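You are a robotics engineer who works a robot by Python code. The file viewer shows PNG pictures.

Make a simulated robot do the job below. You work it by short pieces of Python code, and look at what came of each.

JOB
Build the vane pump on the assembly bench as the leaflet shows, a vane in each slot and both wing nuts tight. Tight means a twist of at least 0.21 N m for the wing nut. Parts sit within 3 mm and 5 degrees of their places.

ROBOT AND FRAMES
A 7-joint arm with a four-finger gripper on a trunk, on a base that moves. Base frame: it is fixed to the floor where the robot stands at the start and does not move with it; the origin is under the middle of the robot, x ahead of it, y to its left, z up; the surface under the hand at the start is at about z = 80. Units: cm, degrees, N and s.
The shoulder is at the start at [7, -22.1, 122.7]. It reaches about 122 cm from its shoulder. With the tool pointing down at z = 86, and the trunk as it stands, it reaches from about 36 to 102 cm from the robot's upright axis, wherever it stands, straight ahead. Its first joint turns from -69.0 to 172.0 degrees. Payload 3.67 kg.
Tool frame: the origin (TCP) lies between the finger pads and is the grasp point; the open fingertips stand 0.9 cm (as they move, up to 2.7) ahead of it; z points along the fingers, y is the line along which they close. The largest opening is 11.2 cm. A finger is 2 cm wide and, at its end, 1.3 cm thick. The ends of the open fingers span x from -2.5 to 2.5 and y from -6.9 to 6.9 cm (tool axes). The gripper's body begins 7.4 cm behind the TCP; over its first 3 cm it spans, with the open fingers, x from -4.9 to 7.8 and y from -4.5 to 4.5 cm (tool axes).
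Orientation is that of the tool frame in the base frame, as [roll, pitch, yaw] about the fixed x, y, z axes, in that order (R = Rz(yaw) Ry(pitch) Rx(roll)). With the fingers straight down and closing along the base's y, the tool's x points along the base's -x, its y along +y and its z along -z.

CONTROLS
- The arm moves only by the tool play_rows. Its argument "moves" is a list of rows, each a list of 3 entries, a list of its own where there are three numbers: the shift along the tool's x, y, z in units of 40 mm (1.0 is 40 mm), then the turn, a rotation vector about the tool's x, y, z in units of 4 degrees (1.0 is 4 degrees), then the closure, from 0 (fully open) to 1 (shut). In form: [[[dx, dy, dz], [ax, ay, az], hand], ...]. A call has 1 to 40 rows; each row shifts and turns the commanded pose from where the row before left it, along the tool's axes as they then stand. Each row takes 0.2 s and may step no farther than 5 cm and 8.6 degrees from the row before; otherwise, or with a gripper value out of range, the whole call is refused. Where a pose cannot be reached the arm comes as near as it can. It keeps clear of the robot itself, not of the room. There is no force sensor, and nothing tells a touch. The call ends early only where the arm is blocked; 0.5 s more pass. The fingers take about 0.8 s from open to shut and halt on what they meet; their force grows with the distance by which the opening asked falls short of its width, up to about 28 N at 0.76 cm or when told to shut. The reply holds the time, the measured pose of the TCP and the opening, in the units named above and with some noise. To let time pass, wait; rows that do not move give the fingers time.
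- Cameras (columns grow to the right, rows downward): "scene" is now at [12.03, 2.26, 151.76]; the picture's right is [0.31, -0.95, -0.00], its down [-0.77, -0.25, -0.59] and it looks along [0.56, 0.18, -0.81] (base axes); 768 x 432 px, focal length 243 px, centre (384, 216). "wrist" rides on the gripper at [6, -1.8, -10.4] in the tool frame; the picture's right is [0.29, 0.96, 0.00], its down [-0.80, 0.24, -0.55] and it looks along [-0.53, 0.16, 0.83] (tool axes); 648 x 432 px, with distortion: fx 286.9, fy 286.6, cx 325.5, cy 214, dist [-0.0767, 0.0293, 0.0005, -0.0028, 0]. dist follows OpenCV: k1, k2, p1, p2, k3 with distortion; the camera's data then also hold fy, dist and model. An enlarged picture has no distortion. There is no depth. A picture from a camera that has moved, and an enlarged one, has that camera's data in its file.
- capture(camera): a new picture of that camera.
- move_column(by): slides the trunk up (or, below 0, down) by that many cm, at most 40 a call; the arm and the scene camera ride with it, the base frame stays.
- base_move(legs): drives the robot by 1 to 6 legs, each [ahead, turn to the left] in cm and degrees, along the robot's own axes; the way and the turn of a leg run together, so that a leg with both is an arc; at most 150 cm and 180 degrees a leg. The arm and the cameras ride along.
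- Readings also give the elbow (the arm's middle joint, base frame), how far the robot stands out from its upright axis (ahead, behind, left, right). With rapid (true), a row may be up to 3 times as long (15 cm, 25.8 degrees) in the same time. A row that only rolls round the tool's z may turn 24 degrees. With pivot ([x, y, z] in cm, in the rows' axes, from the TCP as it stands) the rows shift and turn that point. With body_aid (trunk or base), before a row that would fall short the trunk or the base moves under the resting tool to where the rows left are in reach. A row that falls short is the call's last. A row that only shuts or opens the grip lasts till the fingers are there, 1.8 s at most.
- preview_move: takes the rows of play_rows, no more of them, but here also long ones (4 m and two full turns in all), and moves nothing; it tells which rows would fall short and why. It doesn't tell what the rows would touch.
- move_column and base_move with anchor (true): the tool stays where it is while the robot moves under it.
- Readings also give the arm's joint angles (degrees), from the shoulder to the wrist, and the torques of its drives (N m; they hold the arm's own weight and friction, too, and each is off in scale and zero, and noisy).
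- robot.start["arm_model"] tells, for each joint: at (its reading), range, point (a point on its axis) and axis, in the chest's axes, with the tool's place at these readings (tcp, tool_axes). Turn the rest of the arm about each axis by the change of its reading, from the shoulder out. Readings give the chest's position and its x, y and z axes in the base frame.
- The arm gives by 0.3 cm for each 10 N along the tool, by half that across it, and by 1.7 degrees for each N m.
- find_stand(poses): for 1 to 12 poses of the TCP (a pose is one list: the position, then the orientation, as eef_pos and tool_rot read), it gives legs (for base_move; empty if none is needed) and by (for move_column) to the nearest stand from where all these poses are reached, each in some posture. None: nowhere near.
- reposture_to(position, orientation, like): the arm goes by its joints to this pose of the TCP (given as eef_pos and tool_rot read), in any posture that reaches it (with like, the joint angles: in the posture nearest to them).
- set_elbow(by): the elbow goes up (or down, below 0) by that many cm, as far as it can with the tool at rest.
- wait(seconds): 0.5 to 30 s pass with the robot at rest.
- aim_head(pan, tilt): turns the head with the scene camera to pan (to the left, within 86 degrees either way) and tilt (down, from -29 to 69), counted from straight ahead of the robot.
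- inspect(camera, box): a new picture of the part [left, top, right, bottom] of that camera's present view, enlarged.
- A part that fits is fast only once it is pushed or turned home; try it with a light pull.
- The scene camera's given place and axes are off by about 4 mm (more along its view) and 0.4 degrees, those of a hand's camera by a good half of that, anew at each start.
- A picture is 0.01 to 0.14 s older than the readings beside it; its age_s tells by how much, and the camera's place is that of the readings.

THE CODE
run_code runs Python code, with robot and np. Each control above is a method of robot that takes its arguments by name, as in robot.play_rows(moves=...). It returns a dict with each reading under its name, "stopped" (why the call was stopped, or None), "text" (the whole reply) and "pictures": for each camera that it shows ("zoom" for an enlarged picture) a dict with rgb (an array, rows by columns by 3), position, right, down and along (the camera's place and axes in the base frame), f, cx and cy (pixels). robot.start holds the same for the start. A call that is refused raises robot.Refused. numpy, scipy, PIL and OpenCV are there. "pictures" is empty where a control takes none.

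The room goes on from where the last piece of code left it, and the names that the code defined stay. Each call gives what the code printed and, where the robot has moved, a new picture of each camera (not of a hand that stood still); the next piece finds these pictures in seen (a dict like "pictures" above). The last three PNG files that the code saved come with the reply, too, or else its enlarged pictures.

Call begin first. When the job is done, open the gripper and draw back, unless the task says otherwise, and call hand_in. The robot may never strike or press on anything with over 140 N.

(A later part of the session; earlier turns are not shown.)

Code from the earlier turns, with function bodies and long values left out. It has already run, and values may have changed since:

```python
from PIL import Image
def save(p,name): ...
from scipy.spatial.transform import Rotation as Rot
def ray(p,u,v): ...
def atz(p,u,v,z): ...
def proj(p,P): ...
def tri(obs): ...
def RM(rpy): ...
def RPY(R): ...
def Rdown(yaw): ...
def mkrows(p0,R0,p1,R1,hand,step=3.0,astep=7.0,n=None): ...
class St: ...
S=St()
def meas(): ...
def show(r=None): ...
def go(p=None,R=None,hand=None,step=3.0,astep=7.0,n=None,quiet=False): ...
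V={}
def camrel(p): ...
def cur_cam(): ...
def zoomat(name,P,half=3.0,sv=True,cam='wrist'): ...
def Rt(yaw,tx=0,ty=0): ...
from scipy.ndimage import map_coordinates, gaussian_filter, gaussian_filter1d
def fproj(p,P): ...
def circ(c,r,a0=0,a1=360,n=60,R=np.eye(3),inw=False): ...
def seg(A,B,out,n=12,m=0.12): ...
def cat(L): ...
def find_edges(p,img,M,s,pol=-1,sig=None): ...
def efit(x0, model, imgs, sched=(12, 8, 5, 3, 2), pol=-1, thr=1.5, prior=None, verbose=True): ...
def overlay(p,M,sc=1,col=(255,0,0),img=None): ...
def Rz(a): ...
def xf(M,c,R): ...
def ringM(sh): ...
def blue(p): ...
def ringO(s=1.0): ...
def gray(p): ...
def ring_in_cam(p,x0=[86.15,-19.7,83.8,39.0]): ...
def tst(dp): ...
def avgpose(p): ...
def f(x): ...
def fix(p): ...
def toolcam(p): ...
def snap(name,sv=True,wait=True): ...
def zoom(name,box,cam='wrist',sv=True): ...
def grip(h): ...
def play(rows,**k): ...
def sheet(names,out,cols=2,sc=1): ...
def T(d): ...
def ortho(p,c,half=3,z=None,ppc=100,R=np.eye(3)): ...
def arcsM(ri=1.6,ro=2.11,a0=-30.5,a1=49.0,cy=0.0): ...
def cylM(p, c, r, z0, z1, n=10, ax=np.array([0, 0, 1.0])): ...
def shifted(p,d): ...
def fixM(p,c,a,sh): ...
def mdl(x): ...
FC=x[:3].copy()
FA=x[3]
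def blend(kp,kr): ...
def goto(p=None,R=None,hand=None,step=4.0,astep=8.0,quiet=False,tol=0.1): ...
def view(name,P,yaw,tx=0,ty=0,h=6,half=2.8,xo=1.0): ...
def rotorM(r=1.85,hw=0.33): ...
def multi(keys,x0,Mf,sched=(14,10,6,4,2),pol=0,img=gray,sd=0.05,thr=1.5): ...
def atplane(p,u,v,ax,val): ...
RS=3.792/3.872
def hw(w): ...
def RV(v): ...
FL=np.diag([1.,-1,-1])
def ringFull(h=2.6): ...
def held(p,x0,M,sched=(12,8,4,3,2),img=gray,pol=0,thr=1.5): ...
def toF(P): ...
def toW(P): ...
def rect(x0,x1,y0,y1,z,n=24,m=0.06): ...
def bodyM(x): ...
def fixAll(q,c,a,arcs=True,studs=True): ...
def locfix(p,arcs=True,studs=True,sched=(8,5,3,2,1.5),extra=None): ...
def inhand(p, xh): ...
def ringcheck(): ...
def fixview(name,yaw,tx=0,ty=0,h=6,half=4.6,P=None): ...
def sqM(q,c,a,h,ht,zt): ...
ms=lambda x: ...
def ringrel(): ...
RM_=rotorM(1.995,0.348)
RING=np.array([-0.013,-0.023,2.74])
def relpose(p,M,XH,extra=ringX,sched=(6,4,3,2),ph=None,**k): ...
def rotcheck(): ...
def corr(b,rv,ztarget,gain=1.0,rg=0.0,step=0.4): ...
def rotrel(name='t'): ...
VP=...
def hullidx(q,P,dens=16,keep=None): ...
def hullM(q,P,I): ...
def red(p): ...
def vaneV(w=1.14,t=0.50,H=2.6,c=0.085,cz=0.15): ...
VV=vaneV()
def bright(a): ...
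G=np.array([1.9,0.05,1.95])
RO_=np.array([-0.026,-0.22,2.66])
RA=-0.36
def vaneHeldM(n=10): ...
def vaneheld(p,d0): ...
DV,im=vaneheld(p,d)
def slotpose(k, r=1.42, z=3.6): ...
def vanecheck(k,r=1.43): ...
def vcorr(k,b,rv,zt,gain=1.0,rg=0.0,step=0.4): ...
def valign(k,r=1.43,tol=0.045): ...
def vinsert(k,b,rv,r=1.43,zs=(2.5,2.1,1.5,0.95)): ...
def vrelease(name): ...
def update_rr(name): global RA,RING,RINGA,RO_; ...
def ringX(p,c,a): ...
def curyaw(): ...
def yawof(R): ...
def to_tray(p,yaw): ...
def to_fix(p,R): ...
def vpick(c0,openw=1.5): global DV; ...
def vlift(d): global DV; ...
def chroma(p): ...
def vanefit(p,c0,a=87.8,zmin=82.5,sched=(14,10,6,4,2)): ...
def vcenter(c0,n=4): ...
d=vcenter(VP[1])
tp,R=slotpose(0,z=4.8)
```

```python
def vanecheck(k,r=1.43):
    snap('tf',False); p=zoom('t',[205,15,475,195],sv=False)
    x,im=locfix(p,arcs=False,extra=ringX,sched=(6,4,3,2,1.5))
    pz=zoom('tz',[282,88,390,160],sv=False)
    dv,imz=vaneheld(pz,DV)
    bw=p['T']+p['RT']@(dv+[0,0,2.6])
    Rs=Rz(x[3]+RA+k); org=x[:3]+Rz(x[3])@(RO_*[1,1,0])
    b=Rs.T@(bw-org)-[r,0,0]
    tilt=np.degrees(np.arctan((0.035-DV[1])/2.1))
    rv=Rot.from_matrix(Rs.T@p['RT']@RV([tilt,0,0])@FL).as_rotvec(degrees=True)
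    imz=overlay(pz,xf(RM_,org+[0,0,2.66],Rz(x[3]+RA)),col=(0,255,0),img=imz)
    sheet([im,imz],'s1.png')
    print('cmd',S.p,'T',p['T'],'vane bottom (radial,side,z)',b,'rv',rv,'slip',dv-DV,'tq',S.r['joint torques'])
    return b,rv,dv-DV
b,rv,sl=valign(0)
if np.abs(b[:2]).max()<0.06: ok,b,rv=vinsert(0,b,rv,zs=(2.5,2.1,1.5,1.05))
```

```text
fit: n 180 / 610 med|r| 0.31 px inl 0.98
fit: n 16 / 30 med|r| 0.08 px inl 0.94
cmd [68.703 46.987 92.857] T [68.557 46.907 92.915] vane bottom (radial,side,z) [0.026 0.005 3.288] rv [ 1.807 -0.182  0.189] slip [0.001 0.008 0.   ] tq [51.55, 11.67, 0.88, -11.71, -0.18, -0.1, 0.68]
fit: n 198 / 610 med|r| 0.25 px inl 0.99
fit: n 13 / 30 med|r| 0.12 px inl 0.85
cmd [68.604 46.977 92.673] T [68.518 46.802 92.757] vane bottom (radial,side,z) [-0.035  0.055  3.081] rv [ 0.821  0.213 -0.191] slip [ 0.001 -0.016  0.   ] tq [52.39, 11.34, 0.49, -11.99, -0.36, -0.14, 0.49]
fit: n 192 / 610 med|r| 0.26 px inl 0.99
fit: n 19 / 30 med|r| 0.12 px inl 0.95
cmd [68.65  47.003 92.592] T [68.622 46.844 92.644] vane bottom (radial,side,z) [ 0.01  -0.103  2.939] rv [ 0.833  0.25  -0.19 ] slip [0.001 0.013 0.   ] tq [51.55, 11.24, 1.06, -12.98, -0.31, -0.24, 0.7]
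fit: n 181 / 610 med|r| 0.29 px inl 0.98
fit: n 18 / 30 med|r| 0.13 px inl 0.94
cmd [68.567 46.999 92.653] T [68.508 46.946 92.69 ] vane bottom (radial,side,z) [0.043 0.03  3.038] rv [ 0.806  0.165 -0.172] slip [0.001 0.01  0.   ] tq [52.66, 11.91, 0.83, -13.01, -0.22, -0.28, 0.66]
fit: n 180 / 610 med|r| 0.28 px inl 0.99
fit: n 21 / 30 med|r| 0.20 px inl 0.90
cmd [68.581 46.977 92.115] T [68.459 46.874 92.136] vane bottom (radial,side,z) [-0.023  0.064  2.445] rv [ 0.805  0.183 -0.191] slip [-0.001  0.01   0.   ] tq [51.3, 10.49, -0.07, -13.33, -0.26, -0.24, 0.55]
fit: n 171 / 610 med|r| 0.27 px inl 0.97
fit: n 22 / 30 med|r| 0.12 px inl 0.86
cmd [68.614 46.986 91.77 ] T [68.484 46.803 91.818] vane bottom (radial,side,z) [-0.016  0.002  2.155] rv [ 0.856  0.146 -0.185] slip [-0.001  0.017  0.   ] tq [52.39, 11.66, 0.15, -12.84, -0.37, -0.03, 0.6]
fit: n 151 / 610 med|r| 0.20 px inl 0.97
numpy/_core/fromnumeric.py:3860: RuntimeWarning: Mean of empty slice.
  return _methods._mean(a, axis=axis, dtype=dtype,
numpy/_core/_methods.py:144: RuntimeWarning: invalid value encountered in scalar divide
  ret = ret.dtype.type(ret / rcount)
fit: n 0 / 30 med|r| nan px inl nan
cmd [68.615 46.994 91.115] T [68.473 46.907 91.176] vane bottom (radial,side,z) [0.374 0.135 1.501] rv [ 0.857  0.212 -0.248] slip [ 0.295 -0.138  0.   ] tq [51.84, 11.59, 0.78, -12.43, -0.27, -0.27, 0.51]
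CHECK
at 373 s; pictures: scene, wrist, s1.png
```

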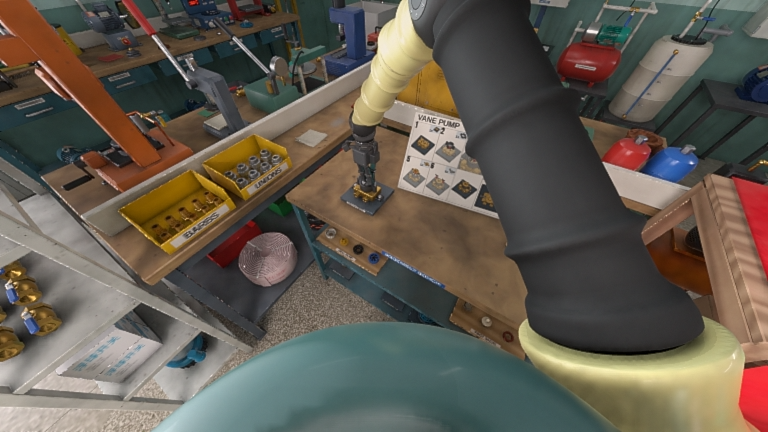

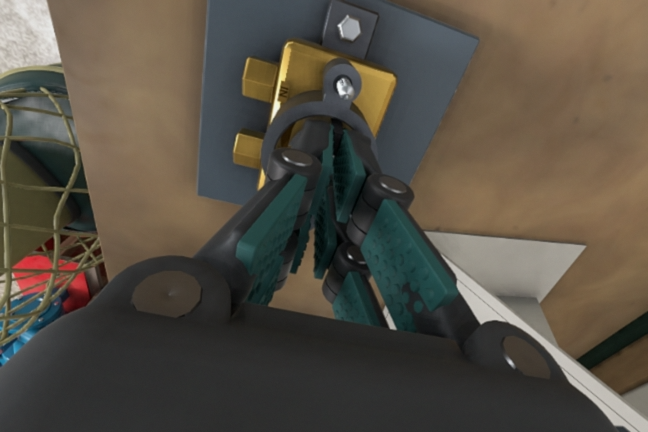

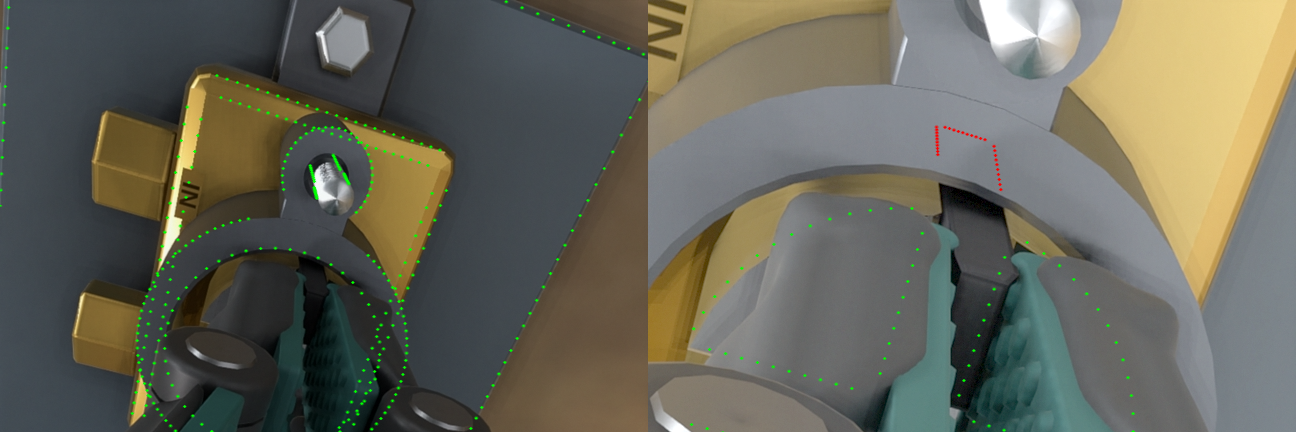

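```python
_vh=vaneheld
def vanecheck(k,r=1.43,track=True):
    snap('tf',False); p=zoom('t',[205,15,475,195],sv=False)
    x,im=locfix(p,arcs=False,extra=ringX,sched=(6,4,3,2,1.5))
    pz=zoom('tz',[282,88,390,160],sv=False)
    dv,imz=vaneheld(pz,DV) if track else (DV,bright(pz['rgb']))
    bw=p['T']+p['RT']@(dv+[0,0,2.6])
    Rs=Rz(x[3]+RA+k); org=x[:3]+Rz(x[3])@(RO_*[1,1,0])
    b=Rs.T@(bw-org)-[r,0,0]
    tilt=np.degrees(np.arctan((0.035-DV[1])/2.1))
    rv=Rot.from_matrix(Rs.T@p['RT']@RV([tilt,0,0])@FL).as_rotvec(degrees=True)
    imz=overlay(pz,xf(RM_,org+[0,0,2.66],Rz(x[3]+RA)),col=(0,255,0),img=imz)
    sheet([im,imz],'s1.png')
    print('cmd',S.p,'T',p['T'],'vane bottom (radial,side,z)',b,'rv',rv,'slip',dv-DV,'tq',S.r['joint torques'])
    return b,rv,dv-DV
def vinsert(k,b,rv,r=1.43,zs=(2.5,2.1,1.5,1.05)):
    for zt in zs:
        vcorr(k,b,rv,zt,0.5,step=0.2); b,rv,sl=vanecheck(k,r,track=zt>2.2)
        if b[2]-zt>0.2 or np.abs(sl[:2]).max()>0.08: print('CHECK'); return False,b,rv
    return True,b,rv
b,rv,sl=vanecheck(0,track=False)
ok,b,rv=vinsert(0,b,rv,zs=(1.05,))
if ok: rr=vrelease('m2'); update_rr('m2')
```

```text
fit: n 145 / 610 med|r| 0.23 px inl 0.94
cmd [68.615 46.994 91.115] T [68.473 46.907 91.181] vane bottom (radial,side,z) [ 0.078 -0.     1.506] rv [ 0.857  0.211 -0.285] slip [0. 0. 0.] tq [51.47, 10.54, 1.04, -12.22, -0.27, -0.15, 0.58]
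fit: n 138 / 610 med|r| 0.22 px inl 0.99
cmd [68.612 46.956 90.659] T [68.572 46.881 90.72 ] vane bottom (radial,side,z) [0.024 0.011 1.048] rv [ 0.788  0.165 -0.248] slip [0. 0. 0.] tq [51.44, 10.74, 1.08, -12.52, -0.18, -0.11, 0.72]
1.38
fit: n 223 / 610 med|r| 0.34 px inl 0.97
fit: n 96 / 136 med|r| 0.16 px inl 0.95
[-0.073 -0.022 -0.032 -0.017] rotor [ 0.027 -0.214  2.645] -0.7386989270963653
fit: n 138 / 420 med|r| 0.16 px inl 0.99
fit: n 101 / 140 med|r| 0.12 px inl 0.98
fit: n 98 / 136 med|r| 0.17 px inl 0.95
fix [-0.067 -0.006 -0.042 -0.138] ring [-0.     0.063  2.753] 0.021274228663045847 rotor [ 0.012 -0.209  2.657] -0.6076699755451216
at 378 s; pictures: scene, wrist, s1.png
```

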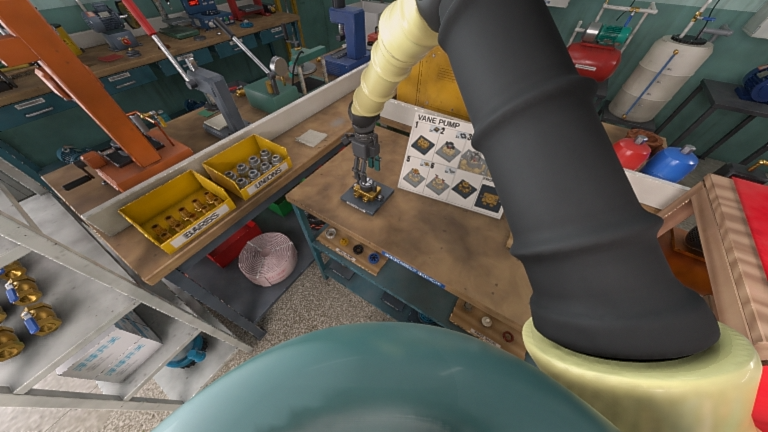

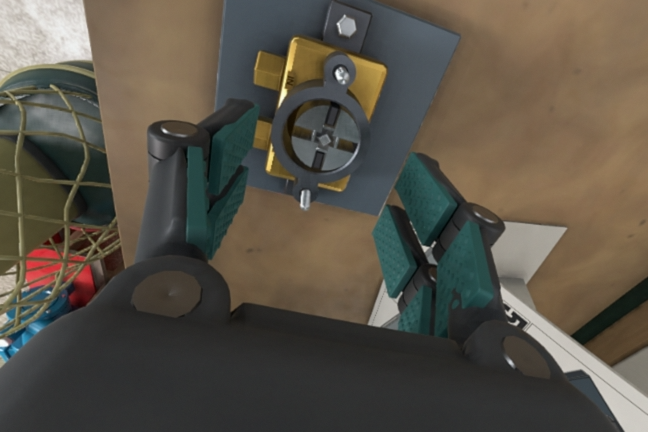

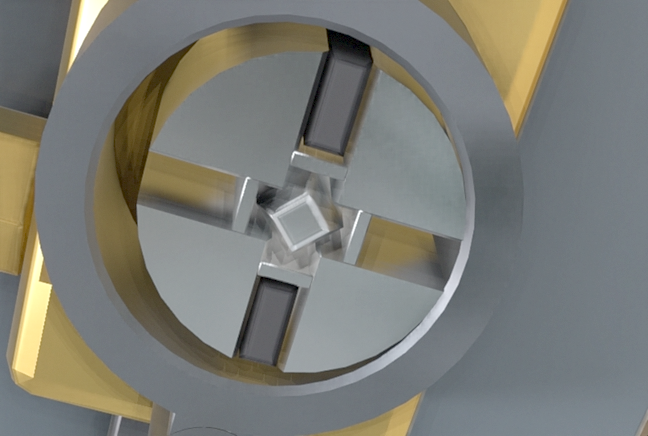

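```python
grip(hw(7.5))
goto(toW([0,-0.06,7.0]),FA-180,step=1.5)
goto(toW([0,-0.06,4.3]),FA-180,step=1.0)
for it in range(3):
    snap('tf',False); p=zoom('t',[170,20,500,240],sv=False); x,im=locfix(p,arcs=False); d=Rz(FA).T@(p['T']+p['RT']@[0.08,0.04,0]-x[:3]); print('grip centre in fixture',d)
    e=np.array([0,-0.14])-d[:2]
    if abs(e[1])<0.06 and abs(e[0])<0.1: break
    go(S.p+Rz(FA)@[e[0],e[1],0],quiet=True)
print(grip(hw(5.5))); print(grip(hw(7.5)))
goto(S.p+[0,0,4.5],step=1.5)
snap('tf',False); zoomat('m3',FC+[0,0,2.7],4.6,sv=False); update_rr('m3')
p=zoomat('m3z',toW(RO_),2.6,sv=False); Image.fromarray(bright(p['rgb'])).save('s1.png')
```

```text
t 379.5 pos [68.44, 47.25, 92.22] rot [179.7, 0.0, 86.8] yaw -93.2 w 7.52 J [123.1, -13.6, 16.3, 79.8, -9.8, -42.7, 150.8] tq [52.55, 10.28, 0.72, -12.49, -0.27, -0.11, 0.59] stop None
t 380.6 pos [68.49, 47.31, 89.53] rot [-179.8, 0.4, 86.7] yaw -93.3 w 7.52 J [120.7, -14.1, 15.4, 78.6, -9.5, -42.0, 150.5] tq [52.4, 9.64, 1.16, -12.26, -0.3, -0.26, 0.61] stop None
fit: n 125 / 420 med|r| 0.19 px inl 0.99
grip centre in fixture [-0.003  0.024  4.44 ]
fit: n 125 / 420 med|r| 0.15 px inl 1.00
grip centre in fixture [ 0.015 -0.203  4.407]
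fit: n 118 / 420 med|r| 0.17 px inl 0.96
grip centre in fixture [ 0.015 -0.201  4.408]
5.8
7.48
t 385.9 pos [68.63, 47.3, 94.0] rot [-179.7, -0.1, 86.7] yaw -93.3 w 7.48 J [124.1, -13.1, 16.7, 79.5, -9.1, -44.3, 149.9] tq [51.5, 10.7, 1.03, -13.82, -0.16, -0.31, 0.68] stop None
fit: n 143 / 420 med|r| 0.14 px inl 0.98
fit: n 105 / 140 med|r| 0.09 px inl 0.99
fit: n 108 / 136 med|r| 0.15 px inl 0.95
fix [-0.011 -0.086 -0.033  0.021] ring [-0.002 -0.046  2.748] -0.06160085287231709 rotor [ 0.02  -0.206  2.662] -0.7124768201412053
at 386 s; pictures: scene, wrist, s1.png
```

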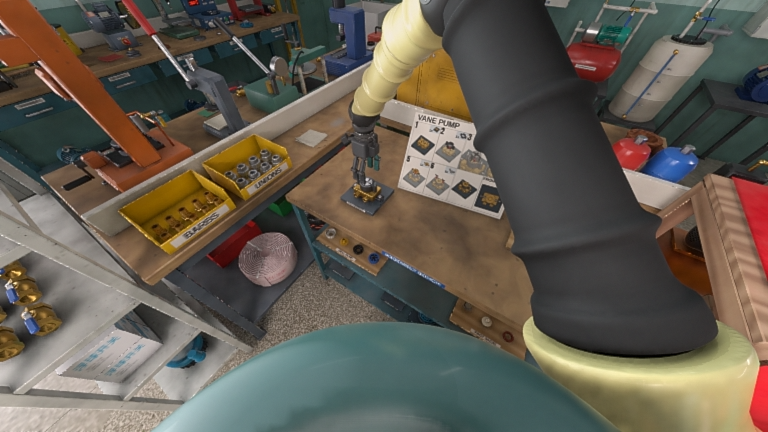

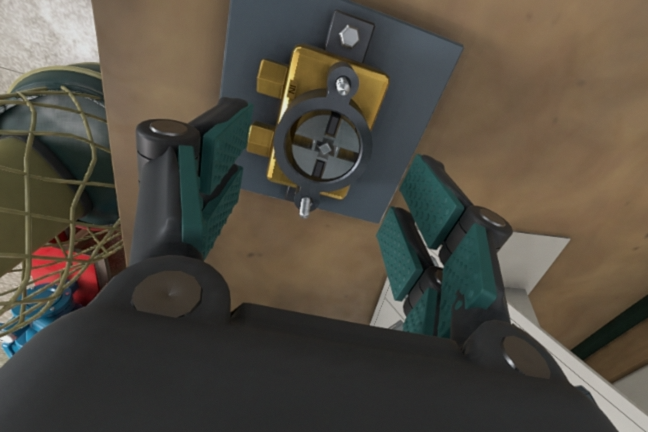

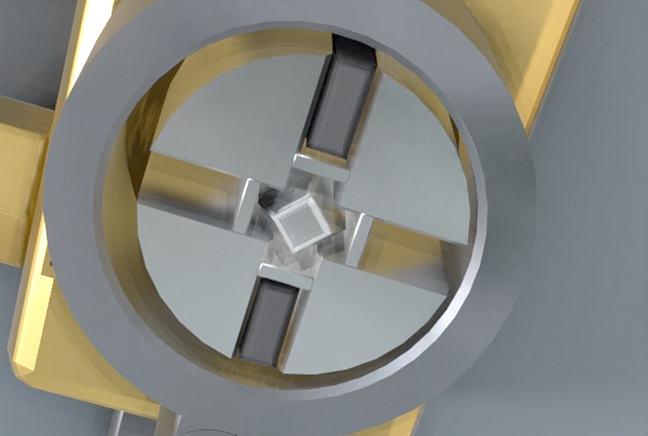

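```python
def vcenter(c0,g,n=4,tol=(0.12,0.07,0.1)):
    x=np.array([c0[0],c0[1],83.92])
    for it in range(n):
        snap('tf',False); p=zoomat('t',x,1.8,sv=False)
        x,im=vanefit(p,x,sched=(24,16,10,6,4,2)); d=p['RT'].T@(x-p['T']); print(x,'in tool',d,'T',p['T'],'cmd',S.p)
        assert np.linalg.norm(x[:2]-c0[:2])<0.35
        if (np.abs(d-g)<tol).all() or it==n-1: break
        go(S.p+p['RT']@(d-g)*0.8,quiet=True,step=0.5)
    Image.fromarray(bright(im)).save('s1.png')
    return d
def vpick(c0,gz=2.0,openw=1.5):
    R=Rdown(87.8); c0=np.array([c0[0],c0[1],83.92]); g=np.array([1.9,0.04,gz])
    grip(hw(2.6)); to_tray(c0-R@g+[0,0,2.0],87.8)
    grip(hw(openw))
    go(S.p+[0,0,-0.9],step=0.4,quiet=True)
    d=vcenter(c0,g+[0,0,1.1],tol=(0.15,0.12,0.2))
    go(S.p+S.R@(d-g)*[0.5,0.5,1],step=0.3,quiet=True)
    return vcenter(c0,g)
d=vpick(VP[2],2.03)
zoomat('sc',VP[2],3,cam='scene')
```

```text
t 396.6 pos [76.29, -17.45, 88.09] rot [-179.9, -0.2, -92.2] yaw 87.8 w 2.56 J [146.4, 63.2, 1.6, 114.4, -81.1, -50.4, -27.9] tq [26.51, -31.16, 13.67, -2.43, -0.42, -0.15, 0.58] stop None
fit: n 39 / 54 med|r| 0.12 px inl 1.00
[ 76.225 -19.225  83.92 ] in tool [1.906 0.051 3.241] T [ 76.343 -17.308  87.153] cmd [ 76.328 -17.458  87.106]
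fit: n 30 / 54 med|r| 0.38 px inl 0.97
[ 76.28  -19.337  83.92 ] in tool [1.943 0.1   1.813] T [ 76.45  -17.392  85.726] cmd [ 76.322 -17.461  85.895]
fit: n 35 / 54 med|r| 0.22 px inl 1.00
[ 76.244 -19.355  83.92 ] in tool [1.857 0.052 2.027] T [ 76.362 -17.492  85.939] cmd [ 76.273 -17.494  86.069]
at 402 s; pictures: scene, wrist, s1.png, sc.png
```

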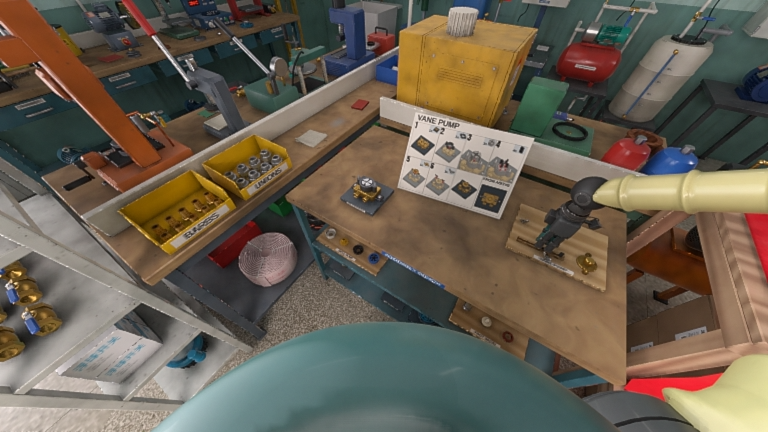

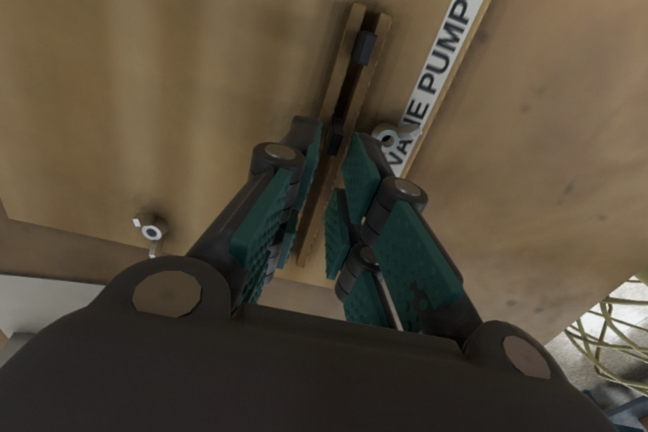

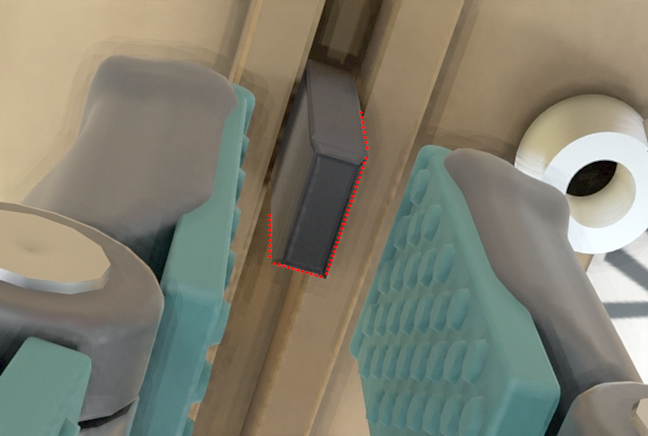

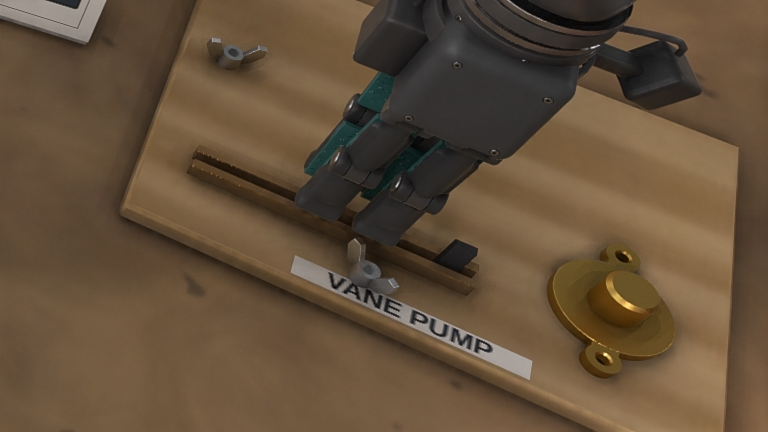

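```python
print(S.r['elbow'])
vlift(d)
assert np.abs(DV-d).max()<0.15 and 0.4<S.r['width']<0.6
S.r=robot.set_elbow(by=12); print(S.r['elbow'])
tp,R=slotpose(270,r=1.455,z=4.8); print(tp,yawof(R))
to_fix(tp,R)
b,rv,sl=valign(270,r=1.455,tol=0.04)
```

```text
[55.15, -46.86, 139.89]
0.92 0.49
t 405.9 pos [70.42, -17.41, 95.8] rot [180.0, -0.1, -92.2] yaw 87.8 w 0.49 J [165.5, 61.8, -9.4, 124.3, -78.8, -54.8, -25.6] tq [20.28, -35.21, 13.72, -3.52, -0.43, -0.2, 0.68] stop None
fit: n 27 / 30 med|r| 0.08 px inl 1.00
[1.939 0.023 2.027] [1.857 0.052 2.027]
[49.9, -38.31, 155.89]
[68.165 47.457 94.616] 176.15773259540867
t 416.6 pos [68.05, 47.61, 94.46] rot [179.9, 0.0, -3.8] yaw 176.2 w 0.49 J [112.8, 6.0, 46.0, 79.8, -54.8, -57.8, -91.9] tq [55.08, 4.28, 12.57, -9.23, -0.26, -0.14, 0.74] stop None
fit: n 209 / 610 med|r| 0.19 px inl 0.98
fit: n 26 / 30 med|r| 0.23 px inl 0.96
cmd [68.119 47.518 94.554] T [67.974 47.688 94.527] vane bottom (radial,side,z) [-0.156  0.214  4.723] rv [ 0.338 -0.01   0.03 ] slip [ 0.006 -0.002  0.   ] tq [55.01, 4.34, 13.14, -8.96, -0.49, -0.16, 0.74]
fit: n 156 / 610 med|r| 0.16 px inl 0.96
fit: n 17 / 30 med|r| 0.18 px inl 0.94
cmd [68.262 47.314 92.93 ] T [68.236 47.318 93.013] vane bottom (radial,side,z) [ 0.212 -0.053  3.163] rv [ 0.339  0.015 -0.063] slip [ 0.066 -0.031  0.   ] tq [54.2, 5.46, 12.72, -8.8, -0.29, -0.37, 0.8]
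fit: n 177 / 610 med|r| 0.17 px inl 0.98
fit: n 26 / 30 med|r| 0.12 px inl 1.00
cmd [68.096 47.368 92.767] T [68.138 47.338 92.758] vane bottom (radial,side,z) [ 0.001 -0.088  2.973] rv [ 0.293 -0.007  0.03 ] slip [ 0.006 -0.002  0.   ] tq [55.13, 4.77, 13.4, -9.51, -0.24, -0.18, 0.62]
fit: n 194 / 610 med|r| 0.15 px inl 0.97
fit: n 21 / 30 med|r| 0.34 px inl 0.90
cmd [68.1   47.438 92.794] T [68.109 47.334 92.817] vane bottom (radial,side,z) [-0.021 -0.004  2.947] rv [ 0.293 -0.016  0.022] slip [ 0.008 -0.003  0.   ] tq [55.1, 4.08, 12.98, -9.91, -0.29, -0.19, 0.59]
at 421 s; pictures: scene, wrist, s2.png, s1.png
```

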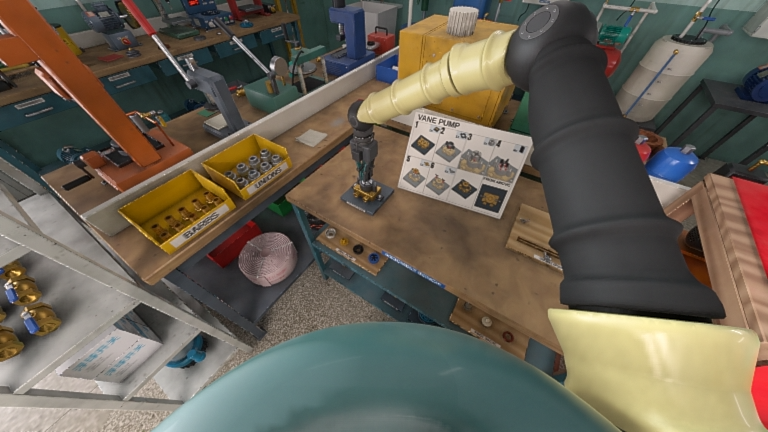

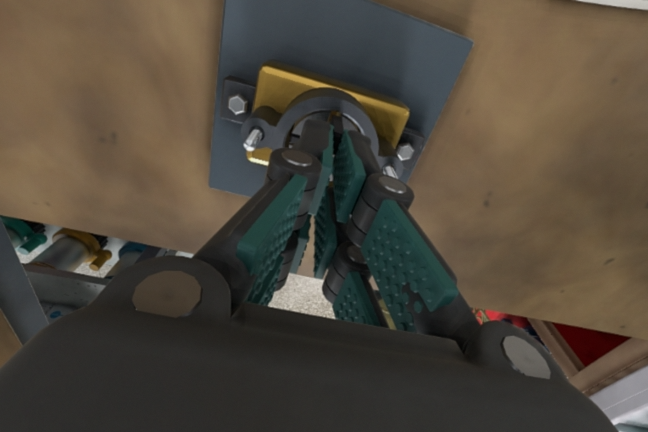

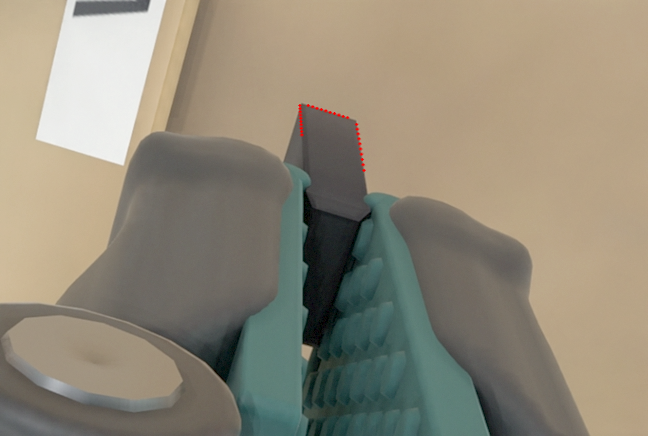

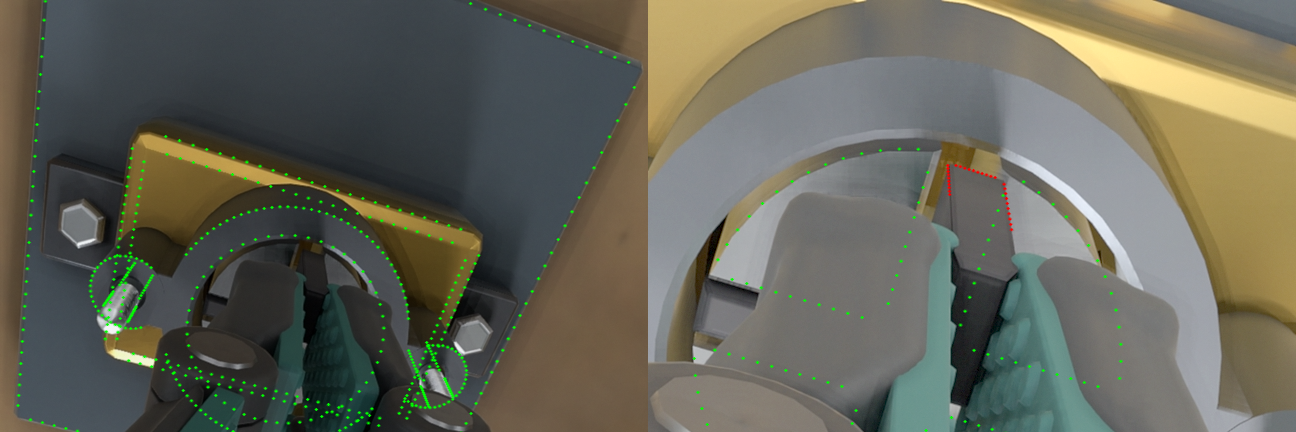

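```python
ok,b,rv=vinsert(270,b,rv,r=1.45,zs=(2.55,2.15,1.6,1.0))
if ok: rr=vrelease('m4'); update_rr('m4')
```

```text
fit: n 170 / 610 med|r| 0.18 px inl 0.98
fit: n 21 / 30 med|r| 0.22 px inl 0.95
cmd [68.11  47.439 92.397] T [68.177 47.537 92.416] vane bottom (radial,side,z) [0.08  0.084 2.567] rv [ 0.281 -0.047 -0.027] slip [ 0.005 -0.003  0.   ] tq [56.25, 4.11, 13.32, -9.03, -0.36, 0.01, 0.64]
fit: n 193 / 610 med|r| 0.21 px inl 0.97
cmd [68.068 47.4   91.981] T [68.089 47.398 92.022] vane bottom (radial,side,z) [-0.011 -0.027  2.23 ] rv [ 0.336 -0.013  0.036] slip [0. 0. 0.] tq [55.0, 4.18, 12.29, -8.27, -0.24, -0.2, 0.69]
fit: n 159 / 610 med|r| 0.17 px inl 0.96
cmd [68.074 47.413 91.35 ] T [68.167 47.342 91.243] vane bottom (radial,side,z) [ 0.009 -0.051  1.465] rv [0.281 0.    0.111] slip [0. 0. 0.] tq [55.24, 2.88, 12.47, -8.13, -0.31, -0.06, 0.7]
fit: n 176 / 610 med|r| 0.17 px inl 0.99
cmd [68.071 47.439 90.885] T [68.143 47.33  90.853] vane bottom (radial,side,z) [-0.046 -0.027  1.071] rv [0.332 0.    0.038] slip [0. 0. 0.] tq [55.89, 3.58, 13.1, -8.23, -0.17, -0.12, 0.62]
1.41
fit: n 260 / 610 med|r| 0.22 px inl 0.99
fit: n 107 / 136 med|r| 0.13 px inl 1.00
[-0.114 -0.075  0.032 -0.069] rotor [-0.02  -0.167  2.668] -1.4449084433203154
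fit: n 150 / 420 med|r| 0.15 px inl 0.99
fit: n 105 / 140 med|r| 0.11 px inl 0.95
fit: n 114 / 136 med|r| 0.13 px inl 0.99
fix [-0.124 -0.071  0.033 -0.077] ring [-0.006 -0.063  2.753] -0.013826004238069345 rotor [-0.023 -0.177  2.666] -1.4511187448955667
at 430 s; pictures: scene, wrist, s1.png
```

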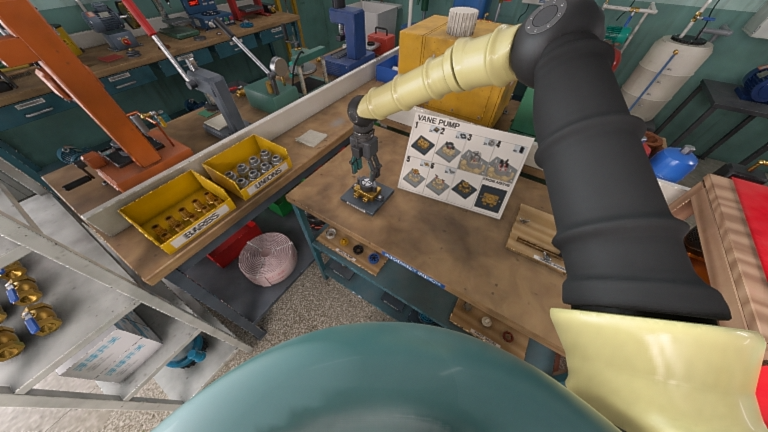

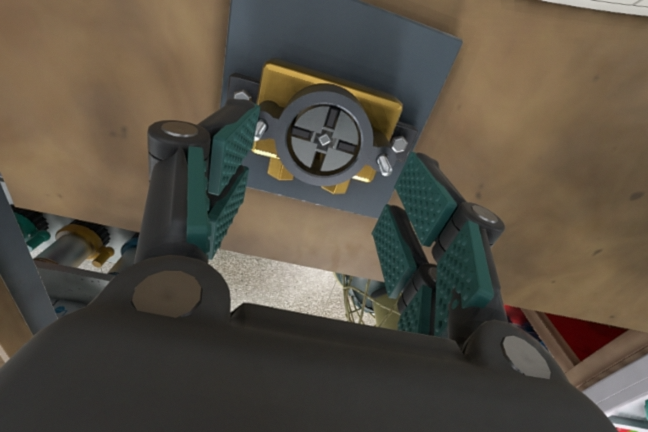

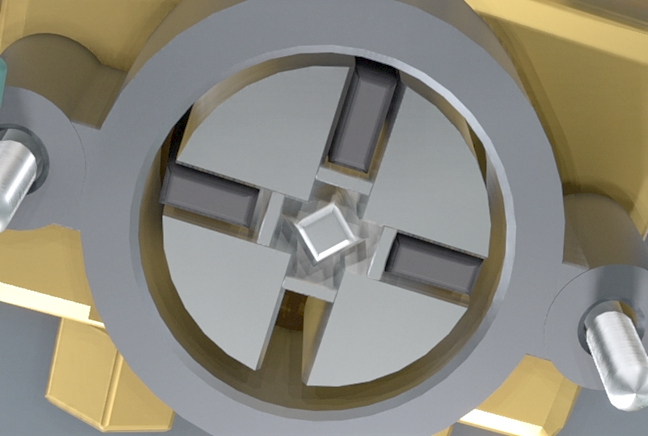

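```python
d=vpick(VP[3],2.03); print(S.r['elbow'])
```

```text
t 442.1 pos [76.18, -21.5, 87.9] rot [-179.9, 0.1, -92.0] yaw 88.0 w 2.55 J [148.4, 48.9, -14.0, 114.2, -64.3, -33.1, -40.7] tq [28.54, -29.82, 8.06, -5.31, -0.43, -0.27, 0.58] stop None
fit: n 27 / 54 med|r| 0.26 px inl 1.00
[ 76.064 -23.305  83.92 ] in tool [1.809 0.151 3.032] T [ 76.273 -21.512  86.958] cmd [ 76.196 -21.446  87.035]
fit: n 24 / 56 med|r| 0.35 px inl 1.00
[ 76.028 -23.279  83.92 ] in tool [1.812 0.162 1.966] T [ 76.251 -21.479  85.892] cmd [ 76.143 -21.399  86.033]
fit: n 24 / 54 med|r| 0.34 px inl 0.88
[ 76.083 -23.39   83.92 ] in tool [1.903 0.026 2.025] T [ 76.171 -21.494  85.949] cmd [ 76.047 -21.325  86.085]
[55.94, -39.32, 148.14]
at 447 s; pictures: scene, wrist, s1.png
```

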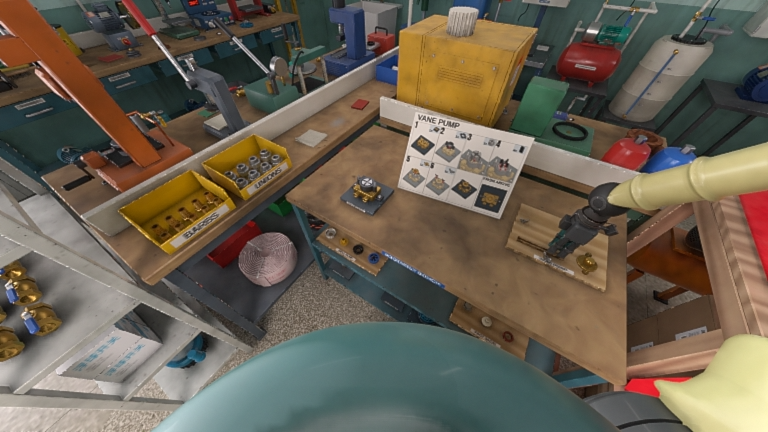

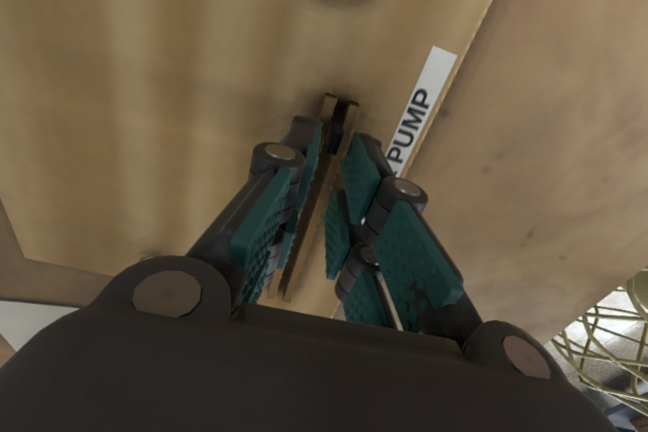

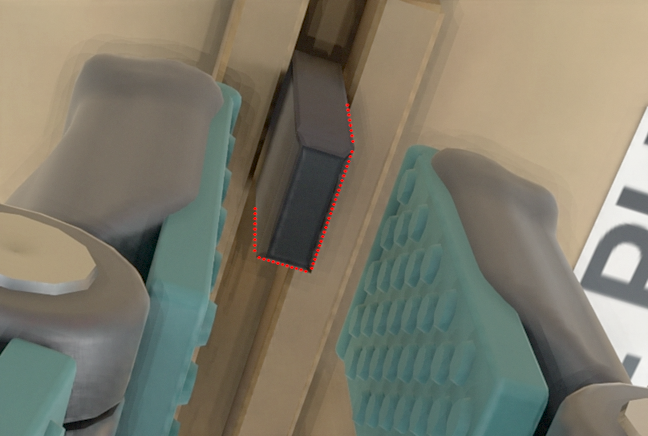

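```python
vlift(d)
assert np.abs(DV-d).max()<0.15 and 0.4<S.r['width']<0.6
tp,R=slotpose(90,r=1.45,z=4.8); print(tp,yawof(R))
to_fix(tp,R)
b,rv,sl=valign(90,r=1.46,tol=0.045)
```

```text
0.9 0.52
t 451.0 pos [70.15, -21.41, 95.46] rot [-179.8, 0.1, -92.0] yaw 88.0 w 0.52 J [161.9, 44.7, -21.2, 124.2, -63.2, -34.9, -39.2] tq [23.24, -31.73, 8.35, -6.39, -0.49, -0.07, 0.73] stop None
fit: n 1 / 30 med|r| 0.00 px inl 1.00
[ 2.305 -0.151  2.025] [1.903 0.026 2.025]
Traceback (most recent call last):
  File "code61", line 3, in <module>
    assert np.abs(DV-d).max()<0.15 and 0.4<S.r['width']<0.6
           ^^^^^^^^^^^^^^^^^^^^^^^^^^^^^^^^^^^^^^^^^^^^^^^^
AssertionError
at 452 s; pictures: scene, wrist, s2.png
```

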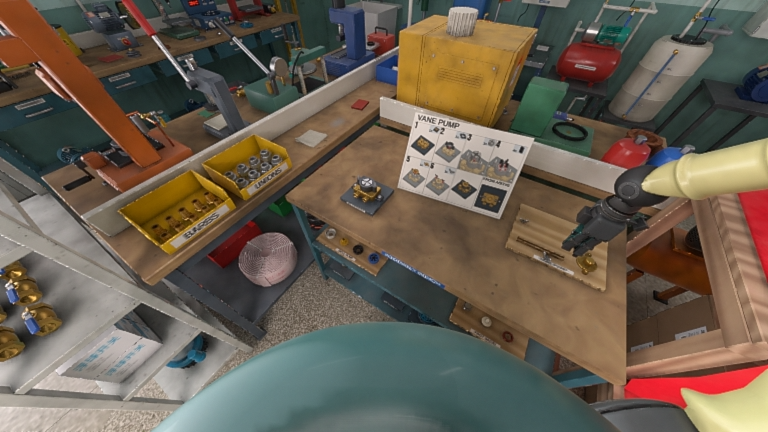

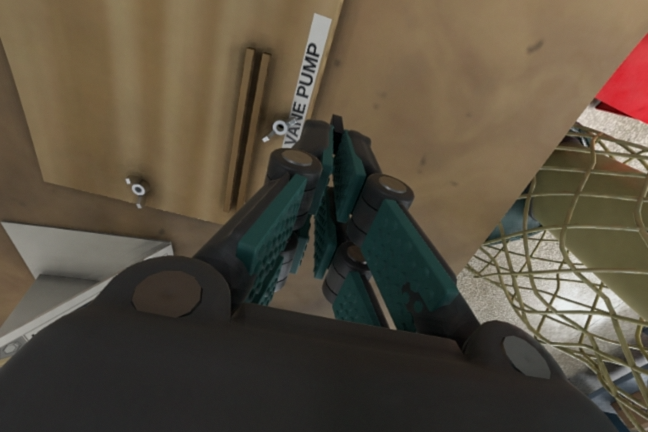

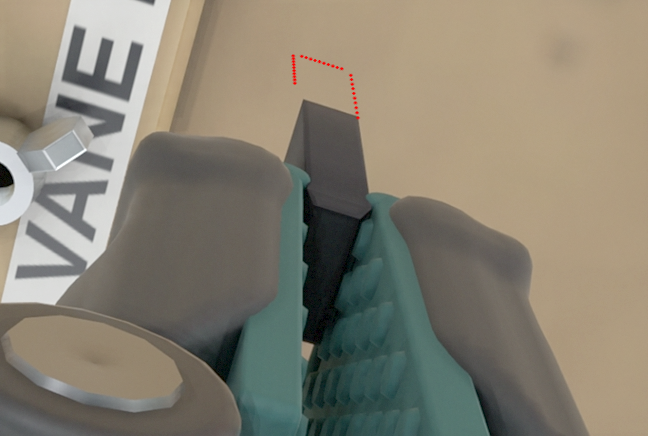

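```python
def vaneheld(p,d0,sched=(12,8,5,3,2)):
    q=toolcam(p); M=vaneHeldM()
    mk=lambda x:[(q,xf(M,np.array([x[0],x[1],d0[2]]),FL))]
    x=efit(d0[:2],mk,[np.log(gray(p)+10)*40],sched=sched,pol=0,thr=0.8,prior=lambda x:(x-d0[:2])*5)
    return np.array([x[0],x[1],d0[2]]),overlay(*mk(x)[0],img=bright(p['rgb']))
DV,im=vaneheld(V['vl'],d+[0.04,0,0]); print(DV,d); Image.fromarray(im).save('s2.png')
assert np.abs(DV-d).max()<0.15
tp,R=slotpose(90,r=1.45,z=4.8); print(tp,yawof(R))
to_fix(tp,R)
b,rv,sl=valign(90,r=1.46,tol=0.045)
```

```text
fit: n 25 / 32 med|r| 0.09 px inl 0.96
[1.975 0.024 2.025] [1.903 0.026 2.025]
[69.137 47.294 94.614] -4.580909329345673
t 458.6 pos [69.25, 47.44, 94.73] rot [-179.9, 0.0, 175.5] yaw -4.5 w 0.52 J [124.6, -14.5, 14.6, 78.7, -5.9, -45.0, 58.8] tq [52.43, 11.13, -0.72, -13.12, -0.25, -0.44, 0.63] stop None
fit: n 239 / 610 med|r| 0.14 px inl 0.98
fit: n 29 / 32 med|r| 0.09 px inl 0.97
cmd [69.182 47.353 94.66 ] T [69.167 47.443 94.741] vane bottom (radial,side,z) [-0.023 -0.078  4.888] rv [0.357 0.074 0.104] slip [ 0.002 -0.015  0.   ] tq [51.93, 12.5, 0.52, -13.45, -0.21, -0.36, 0.56]
fit: n 245 / 610 med|r| 0.14 px inl 0.98
fit: n 25 / 32 med|r| 0.12 px inl 0.96
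cmd [69.155 47.254 92.87 ] T [69.205 47.115 92.912] vane bottom (radial,side,z) [-0.059  0.13   3.179] rv [-0.022 -0.201  0.038] slip [ 0.005 -0.015  0.   ] tq [52.52, 11.37, 1.11, -12.17, -0.33, -0.12, 0.57]
fit: n 238 / 610 med|r| 0.15 px inl 0.98
fit: n 26 / 32 med|r| 0.27 px inl 1.00
cmd [69.116 47.361 92.691] T [69.146 47.165 92.759] vane bottom (radial,side,z) [0.021 0.1   3.005] rv [-0.021 -0.245  0.036] slip [ 0.005 -0.016  0.   ] tq [51.56, 9.92, 0.2, -12.25, -0.07, -0.32, 0.6]
fit: n 228 / 610 med|r| 0.17 px inl 0.98
fit: n 24 / 32 med|r| 0.17 px inl 1.00
cmd [69.139 47.439 92.686] T [69.248 47.232 92.731] vane bottom (radial,side,z) [-0.027 -0.049  2.979] rv [ 0.017 -0.208  0.011] slip [ 0.003 -0.011  0.   ] tq [52.27, 11.37, 0.33, -12.97, -0.39, -0.15, 0.62]
fit: n 234 / 610 med|r| 0.18 px inl 0.98
fit: n 21 / 32 med|r| 0.37 px inl 1.00
cmd [69.114 47.402 92.707] T [69.249 47.232 92.741] vane bottom (radial,side,z) [-0.029 -0.046  2.981] rv [ 0.015 -0.206  0.016] slip [ 0.004 -0.015  0.   ] tq [52.36, 11.53, 0.71, -12.56, -0.22, -0.28, 0.61]
fit: n 219 / 610 med|r| 0.15 px inl 0.98
fit: n 17 / 32 med|r| 0.23 px inl 0.94
cmd [69.088 47.367 92.726] T [69.07  47.28  92.737] vane bottom (radial,side,z) [0.031 0.011 2.967] rv [ 0.011 -0.189  0.029] slip [ 0.003 -0.016  0.   ] tq [51.48, 10.05, 0.9, -12.5, -0.18, -0.35, 0.6]
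at 465 s; pictures: scene, wrist, s2.png, s1.png
```

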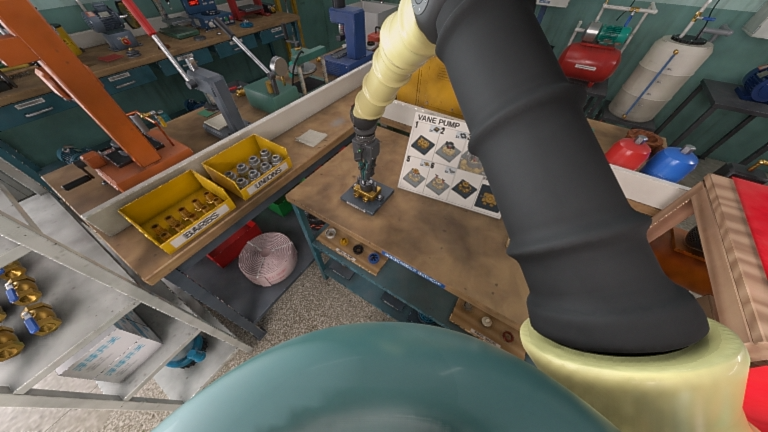

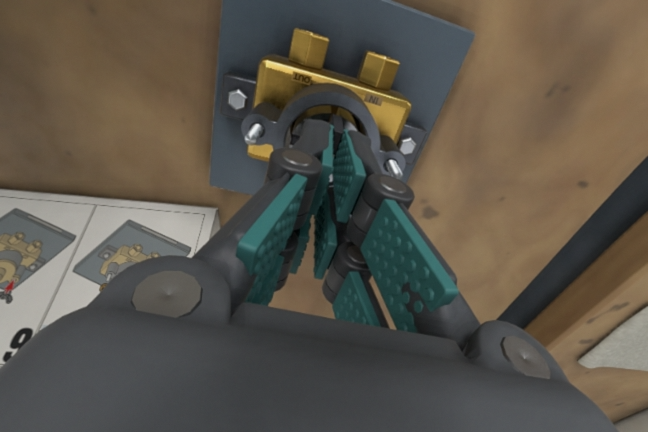

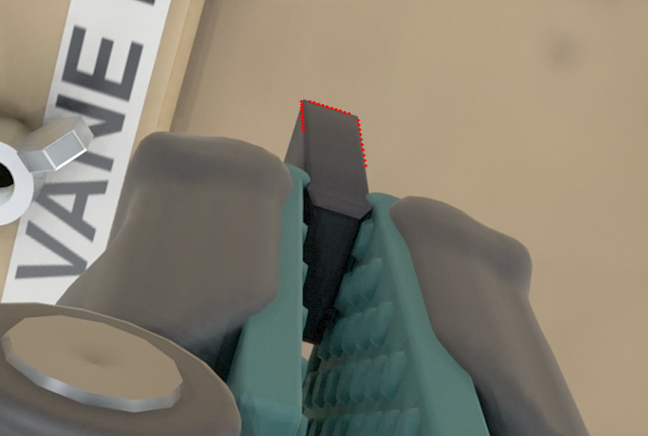

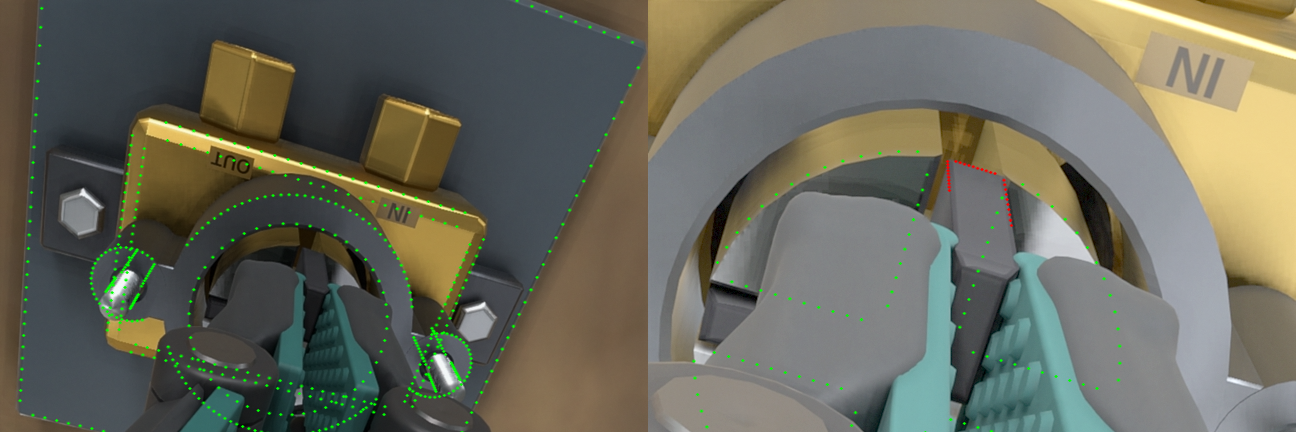

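```python
ok,b,rv=vinsert(90,b,rv,r=1.5,zs=(2.55,2.15))
if ok:
    b,rv,sl=vanecheck(90,1.58,track=False)
    ok,b,rv=vinsert(90,b,rv,r=1.58,zs=(1.7,1.3,1.0))
if ok: rr=vrelease('m5'); update_rr('m5')
```

```text
fit: n 220 / 610 med|r| 0.18 px inl 0.98
fit: n 26 / 32 med|r| 0.31 px inl 0.92
cmd [69.104 47.372 92.309] T [69.21  47.203 92.257] vane bottom (radial,side,z) [-0.084 -0.005  2.566] rv [-0.007 -0.193  0.012] slip [ 0.002 -0.008  0.   ] tq [52.21, 10.38, -0.25, -12.17, -0.18, -0.24, 0.64]
fit: n 215 / 610 med|r| 0.18 px inl 0.99
cmd [69.062 47.373 91.893] T [69.151 47.338 91.912] vane bottom (radial,side,z) [-0.035 -0.017  2.228] rv [ 0.012 -0.178  0.03 ] slip [0. 0. 0.] tq [53.22, 9.96, 0.68, -12.95, -0.2, -0.35, 0.59]
fit: n 216 / 610 med|r| 0.18 px inl 0.99
cmd [69.062 47.373 91.893] T [69.146 47.333 91.922] vane bottom (radial,side,z) [-0.111 -0.016  2.23 ] rv [ 0.011 -0.178  0.014] slip [0. 0. 0.] tq [52.55, 11.85, 1.58, -12.12, -0.32, -0.22, 0.53]
fit: n 203 / 610 med|r| 0.17 px inl 1.00
cmd [69.006 47.369 91.363] T [69.046 47.253 91.393] vane bottom (radial,side,z) [-0.011  0.004  1.644] rv [-0.054 -0.191  0.051] slip [0. 0. 0.] tq [53.21, 10.56, 1.64, -12.69, -0.26, -0.19, 0.71]
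fit: n 200 / 610 med|r| 0.13 px inl 0.99
cmd [69.001 47.372 91.018] T [69.028 47.185 91.097] vane bottom (radial,side,z) [-0.025  0.026  1.291] rv [-0.091 -0.215  0.117] slip [0. 0. 0.] tq [52.76, 11.28, 0.59, -11.97, -0.32, -0.25, 0.6]
fit: n 179 / 610 med|r| 0.20 px inl 0.99
cmd [68.989 47.386 90.727] T [69.055 47.273 90.716] vane bottom (radial,side,z) [-0.009 -0.045  0.973] rv [ 0.064 -0.188  0.002] slip [0. 0. 0.] tq [52.3, 10.78, 0.76, -12.83, -0.2, -0.14, 0.47]
1.39
fit: n 227 / 610 med|r| 0.14 px inl 0.98
fit: n 111 / 136 med|r| 0.18 px inl 0.98
[-0.021 -0.01  -0.026  0.042] rotor [ 0.003 -0.169  2.703] -1.5924813451290873
fit: n 120 / 420 med|r| 0.27 px inl 0.91
fit: n 106 / 140 med|r| 0.11 px inl 0.98
fit: n 110 / 136 med|r| 0.18 px inl 0.98
fix [-0.022 -0.012  0.024  0.03 ] ring [-0.005 -0.056  2.717] -0.08109034446556507 rotor [ 0.005 -0.169  2.654] -1.5652862517860342
at 476 s; pictures: scene, wrist, s1.png
```

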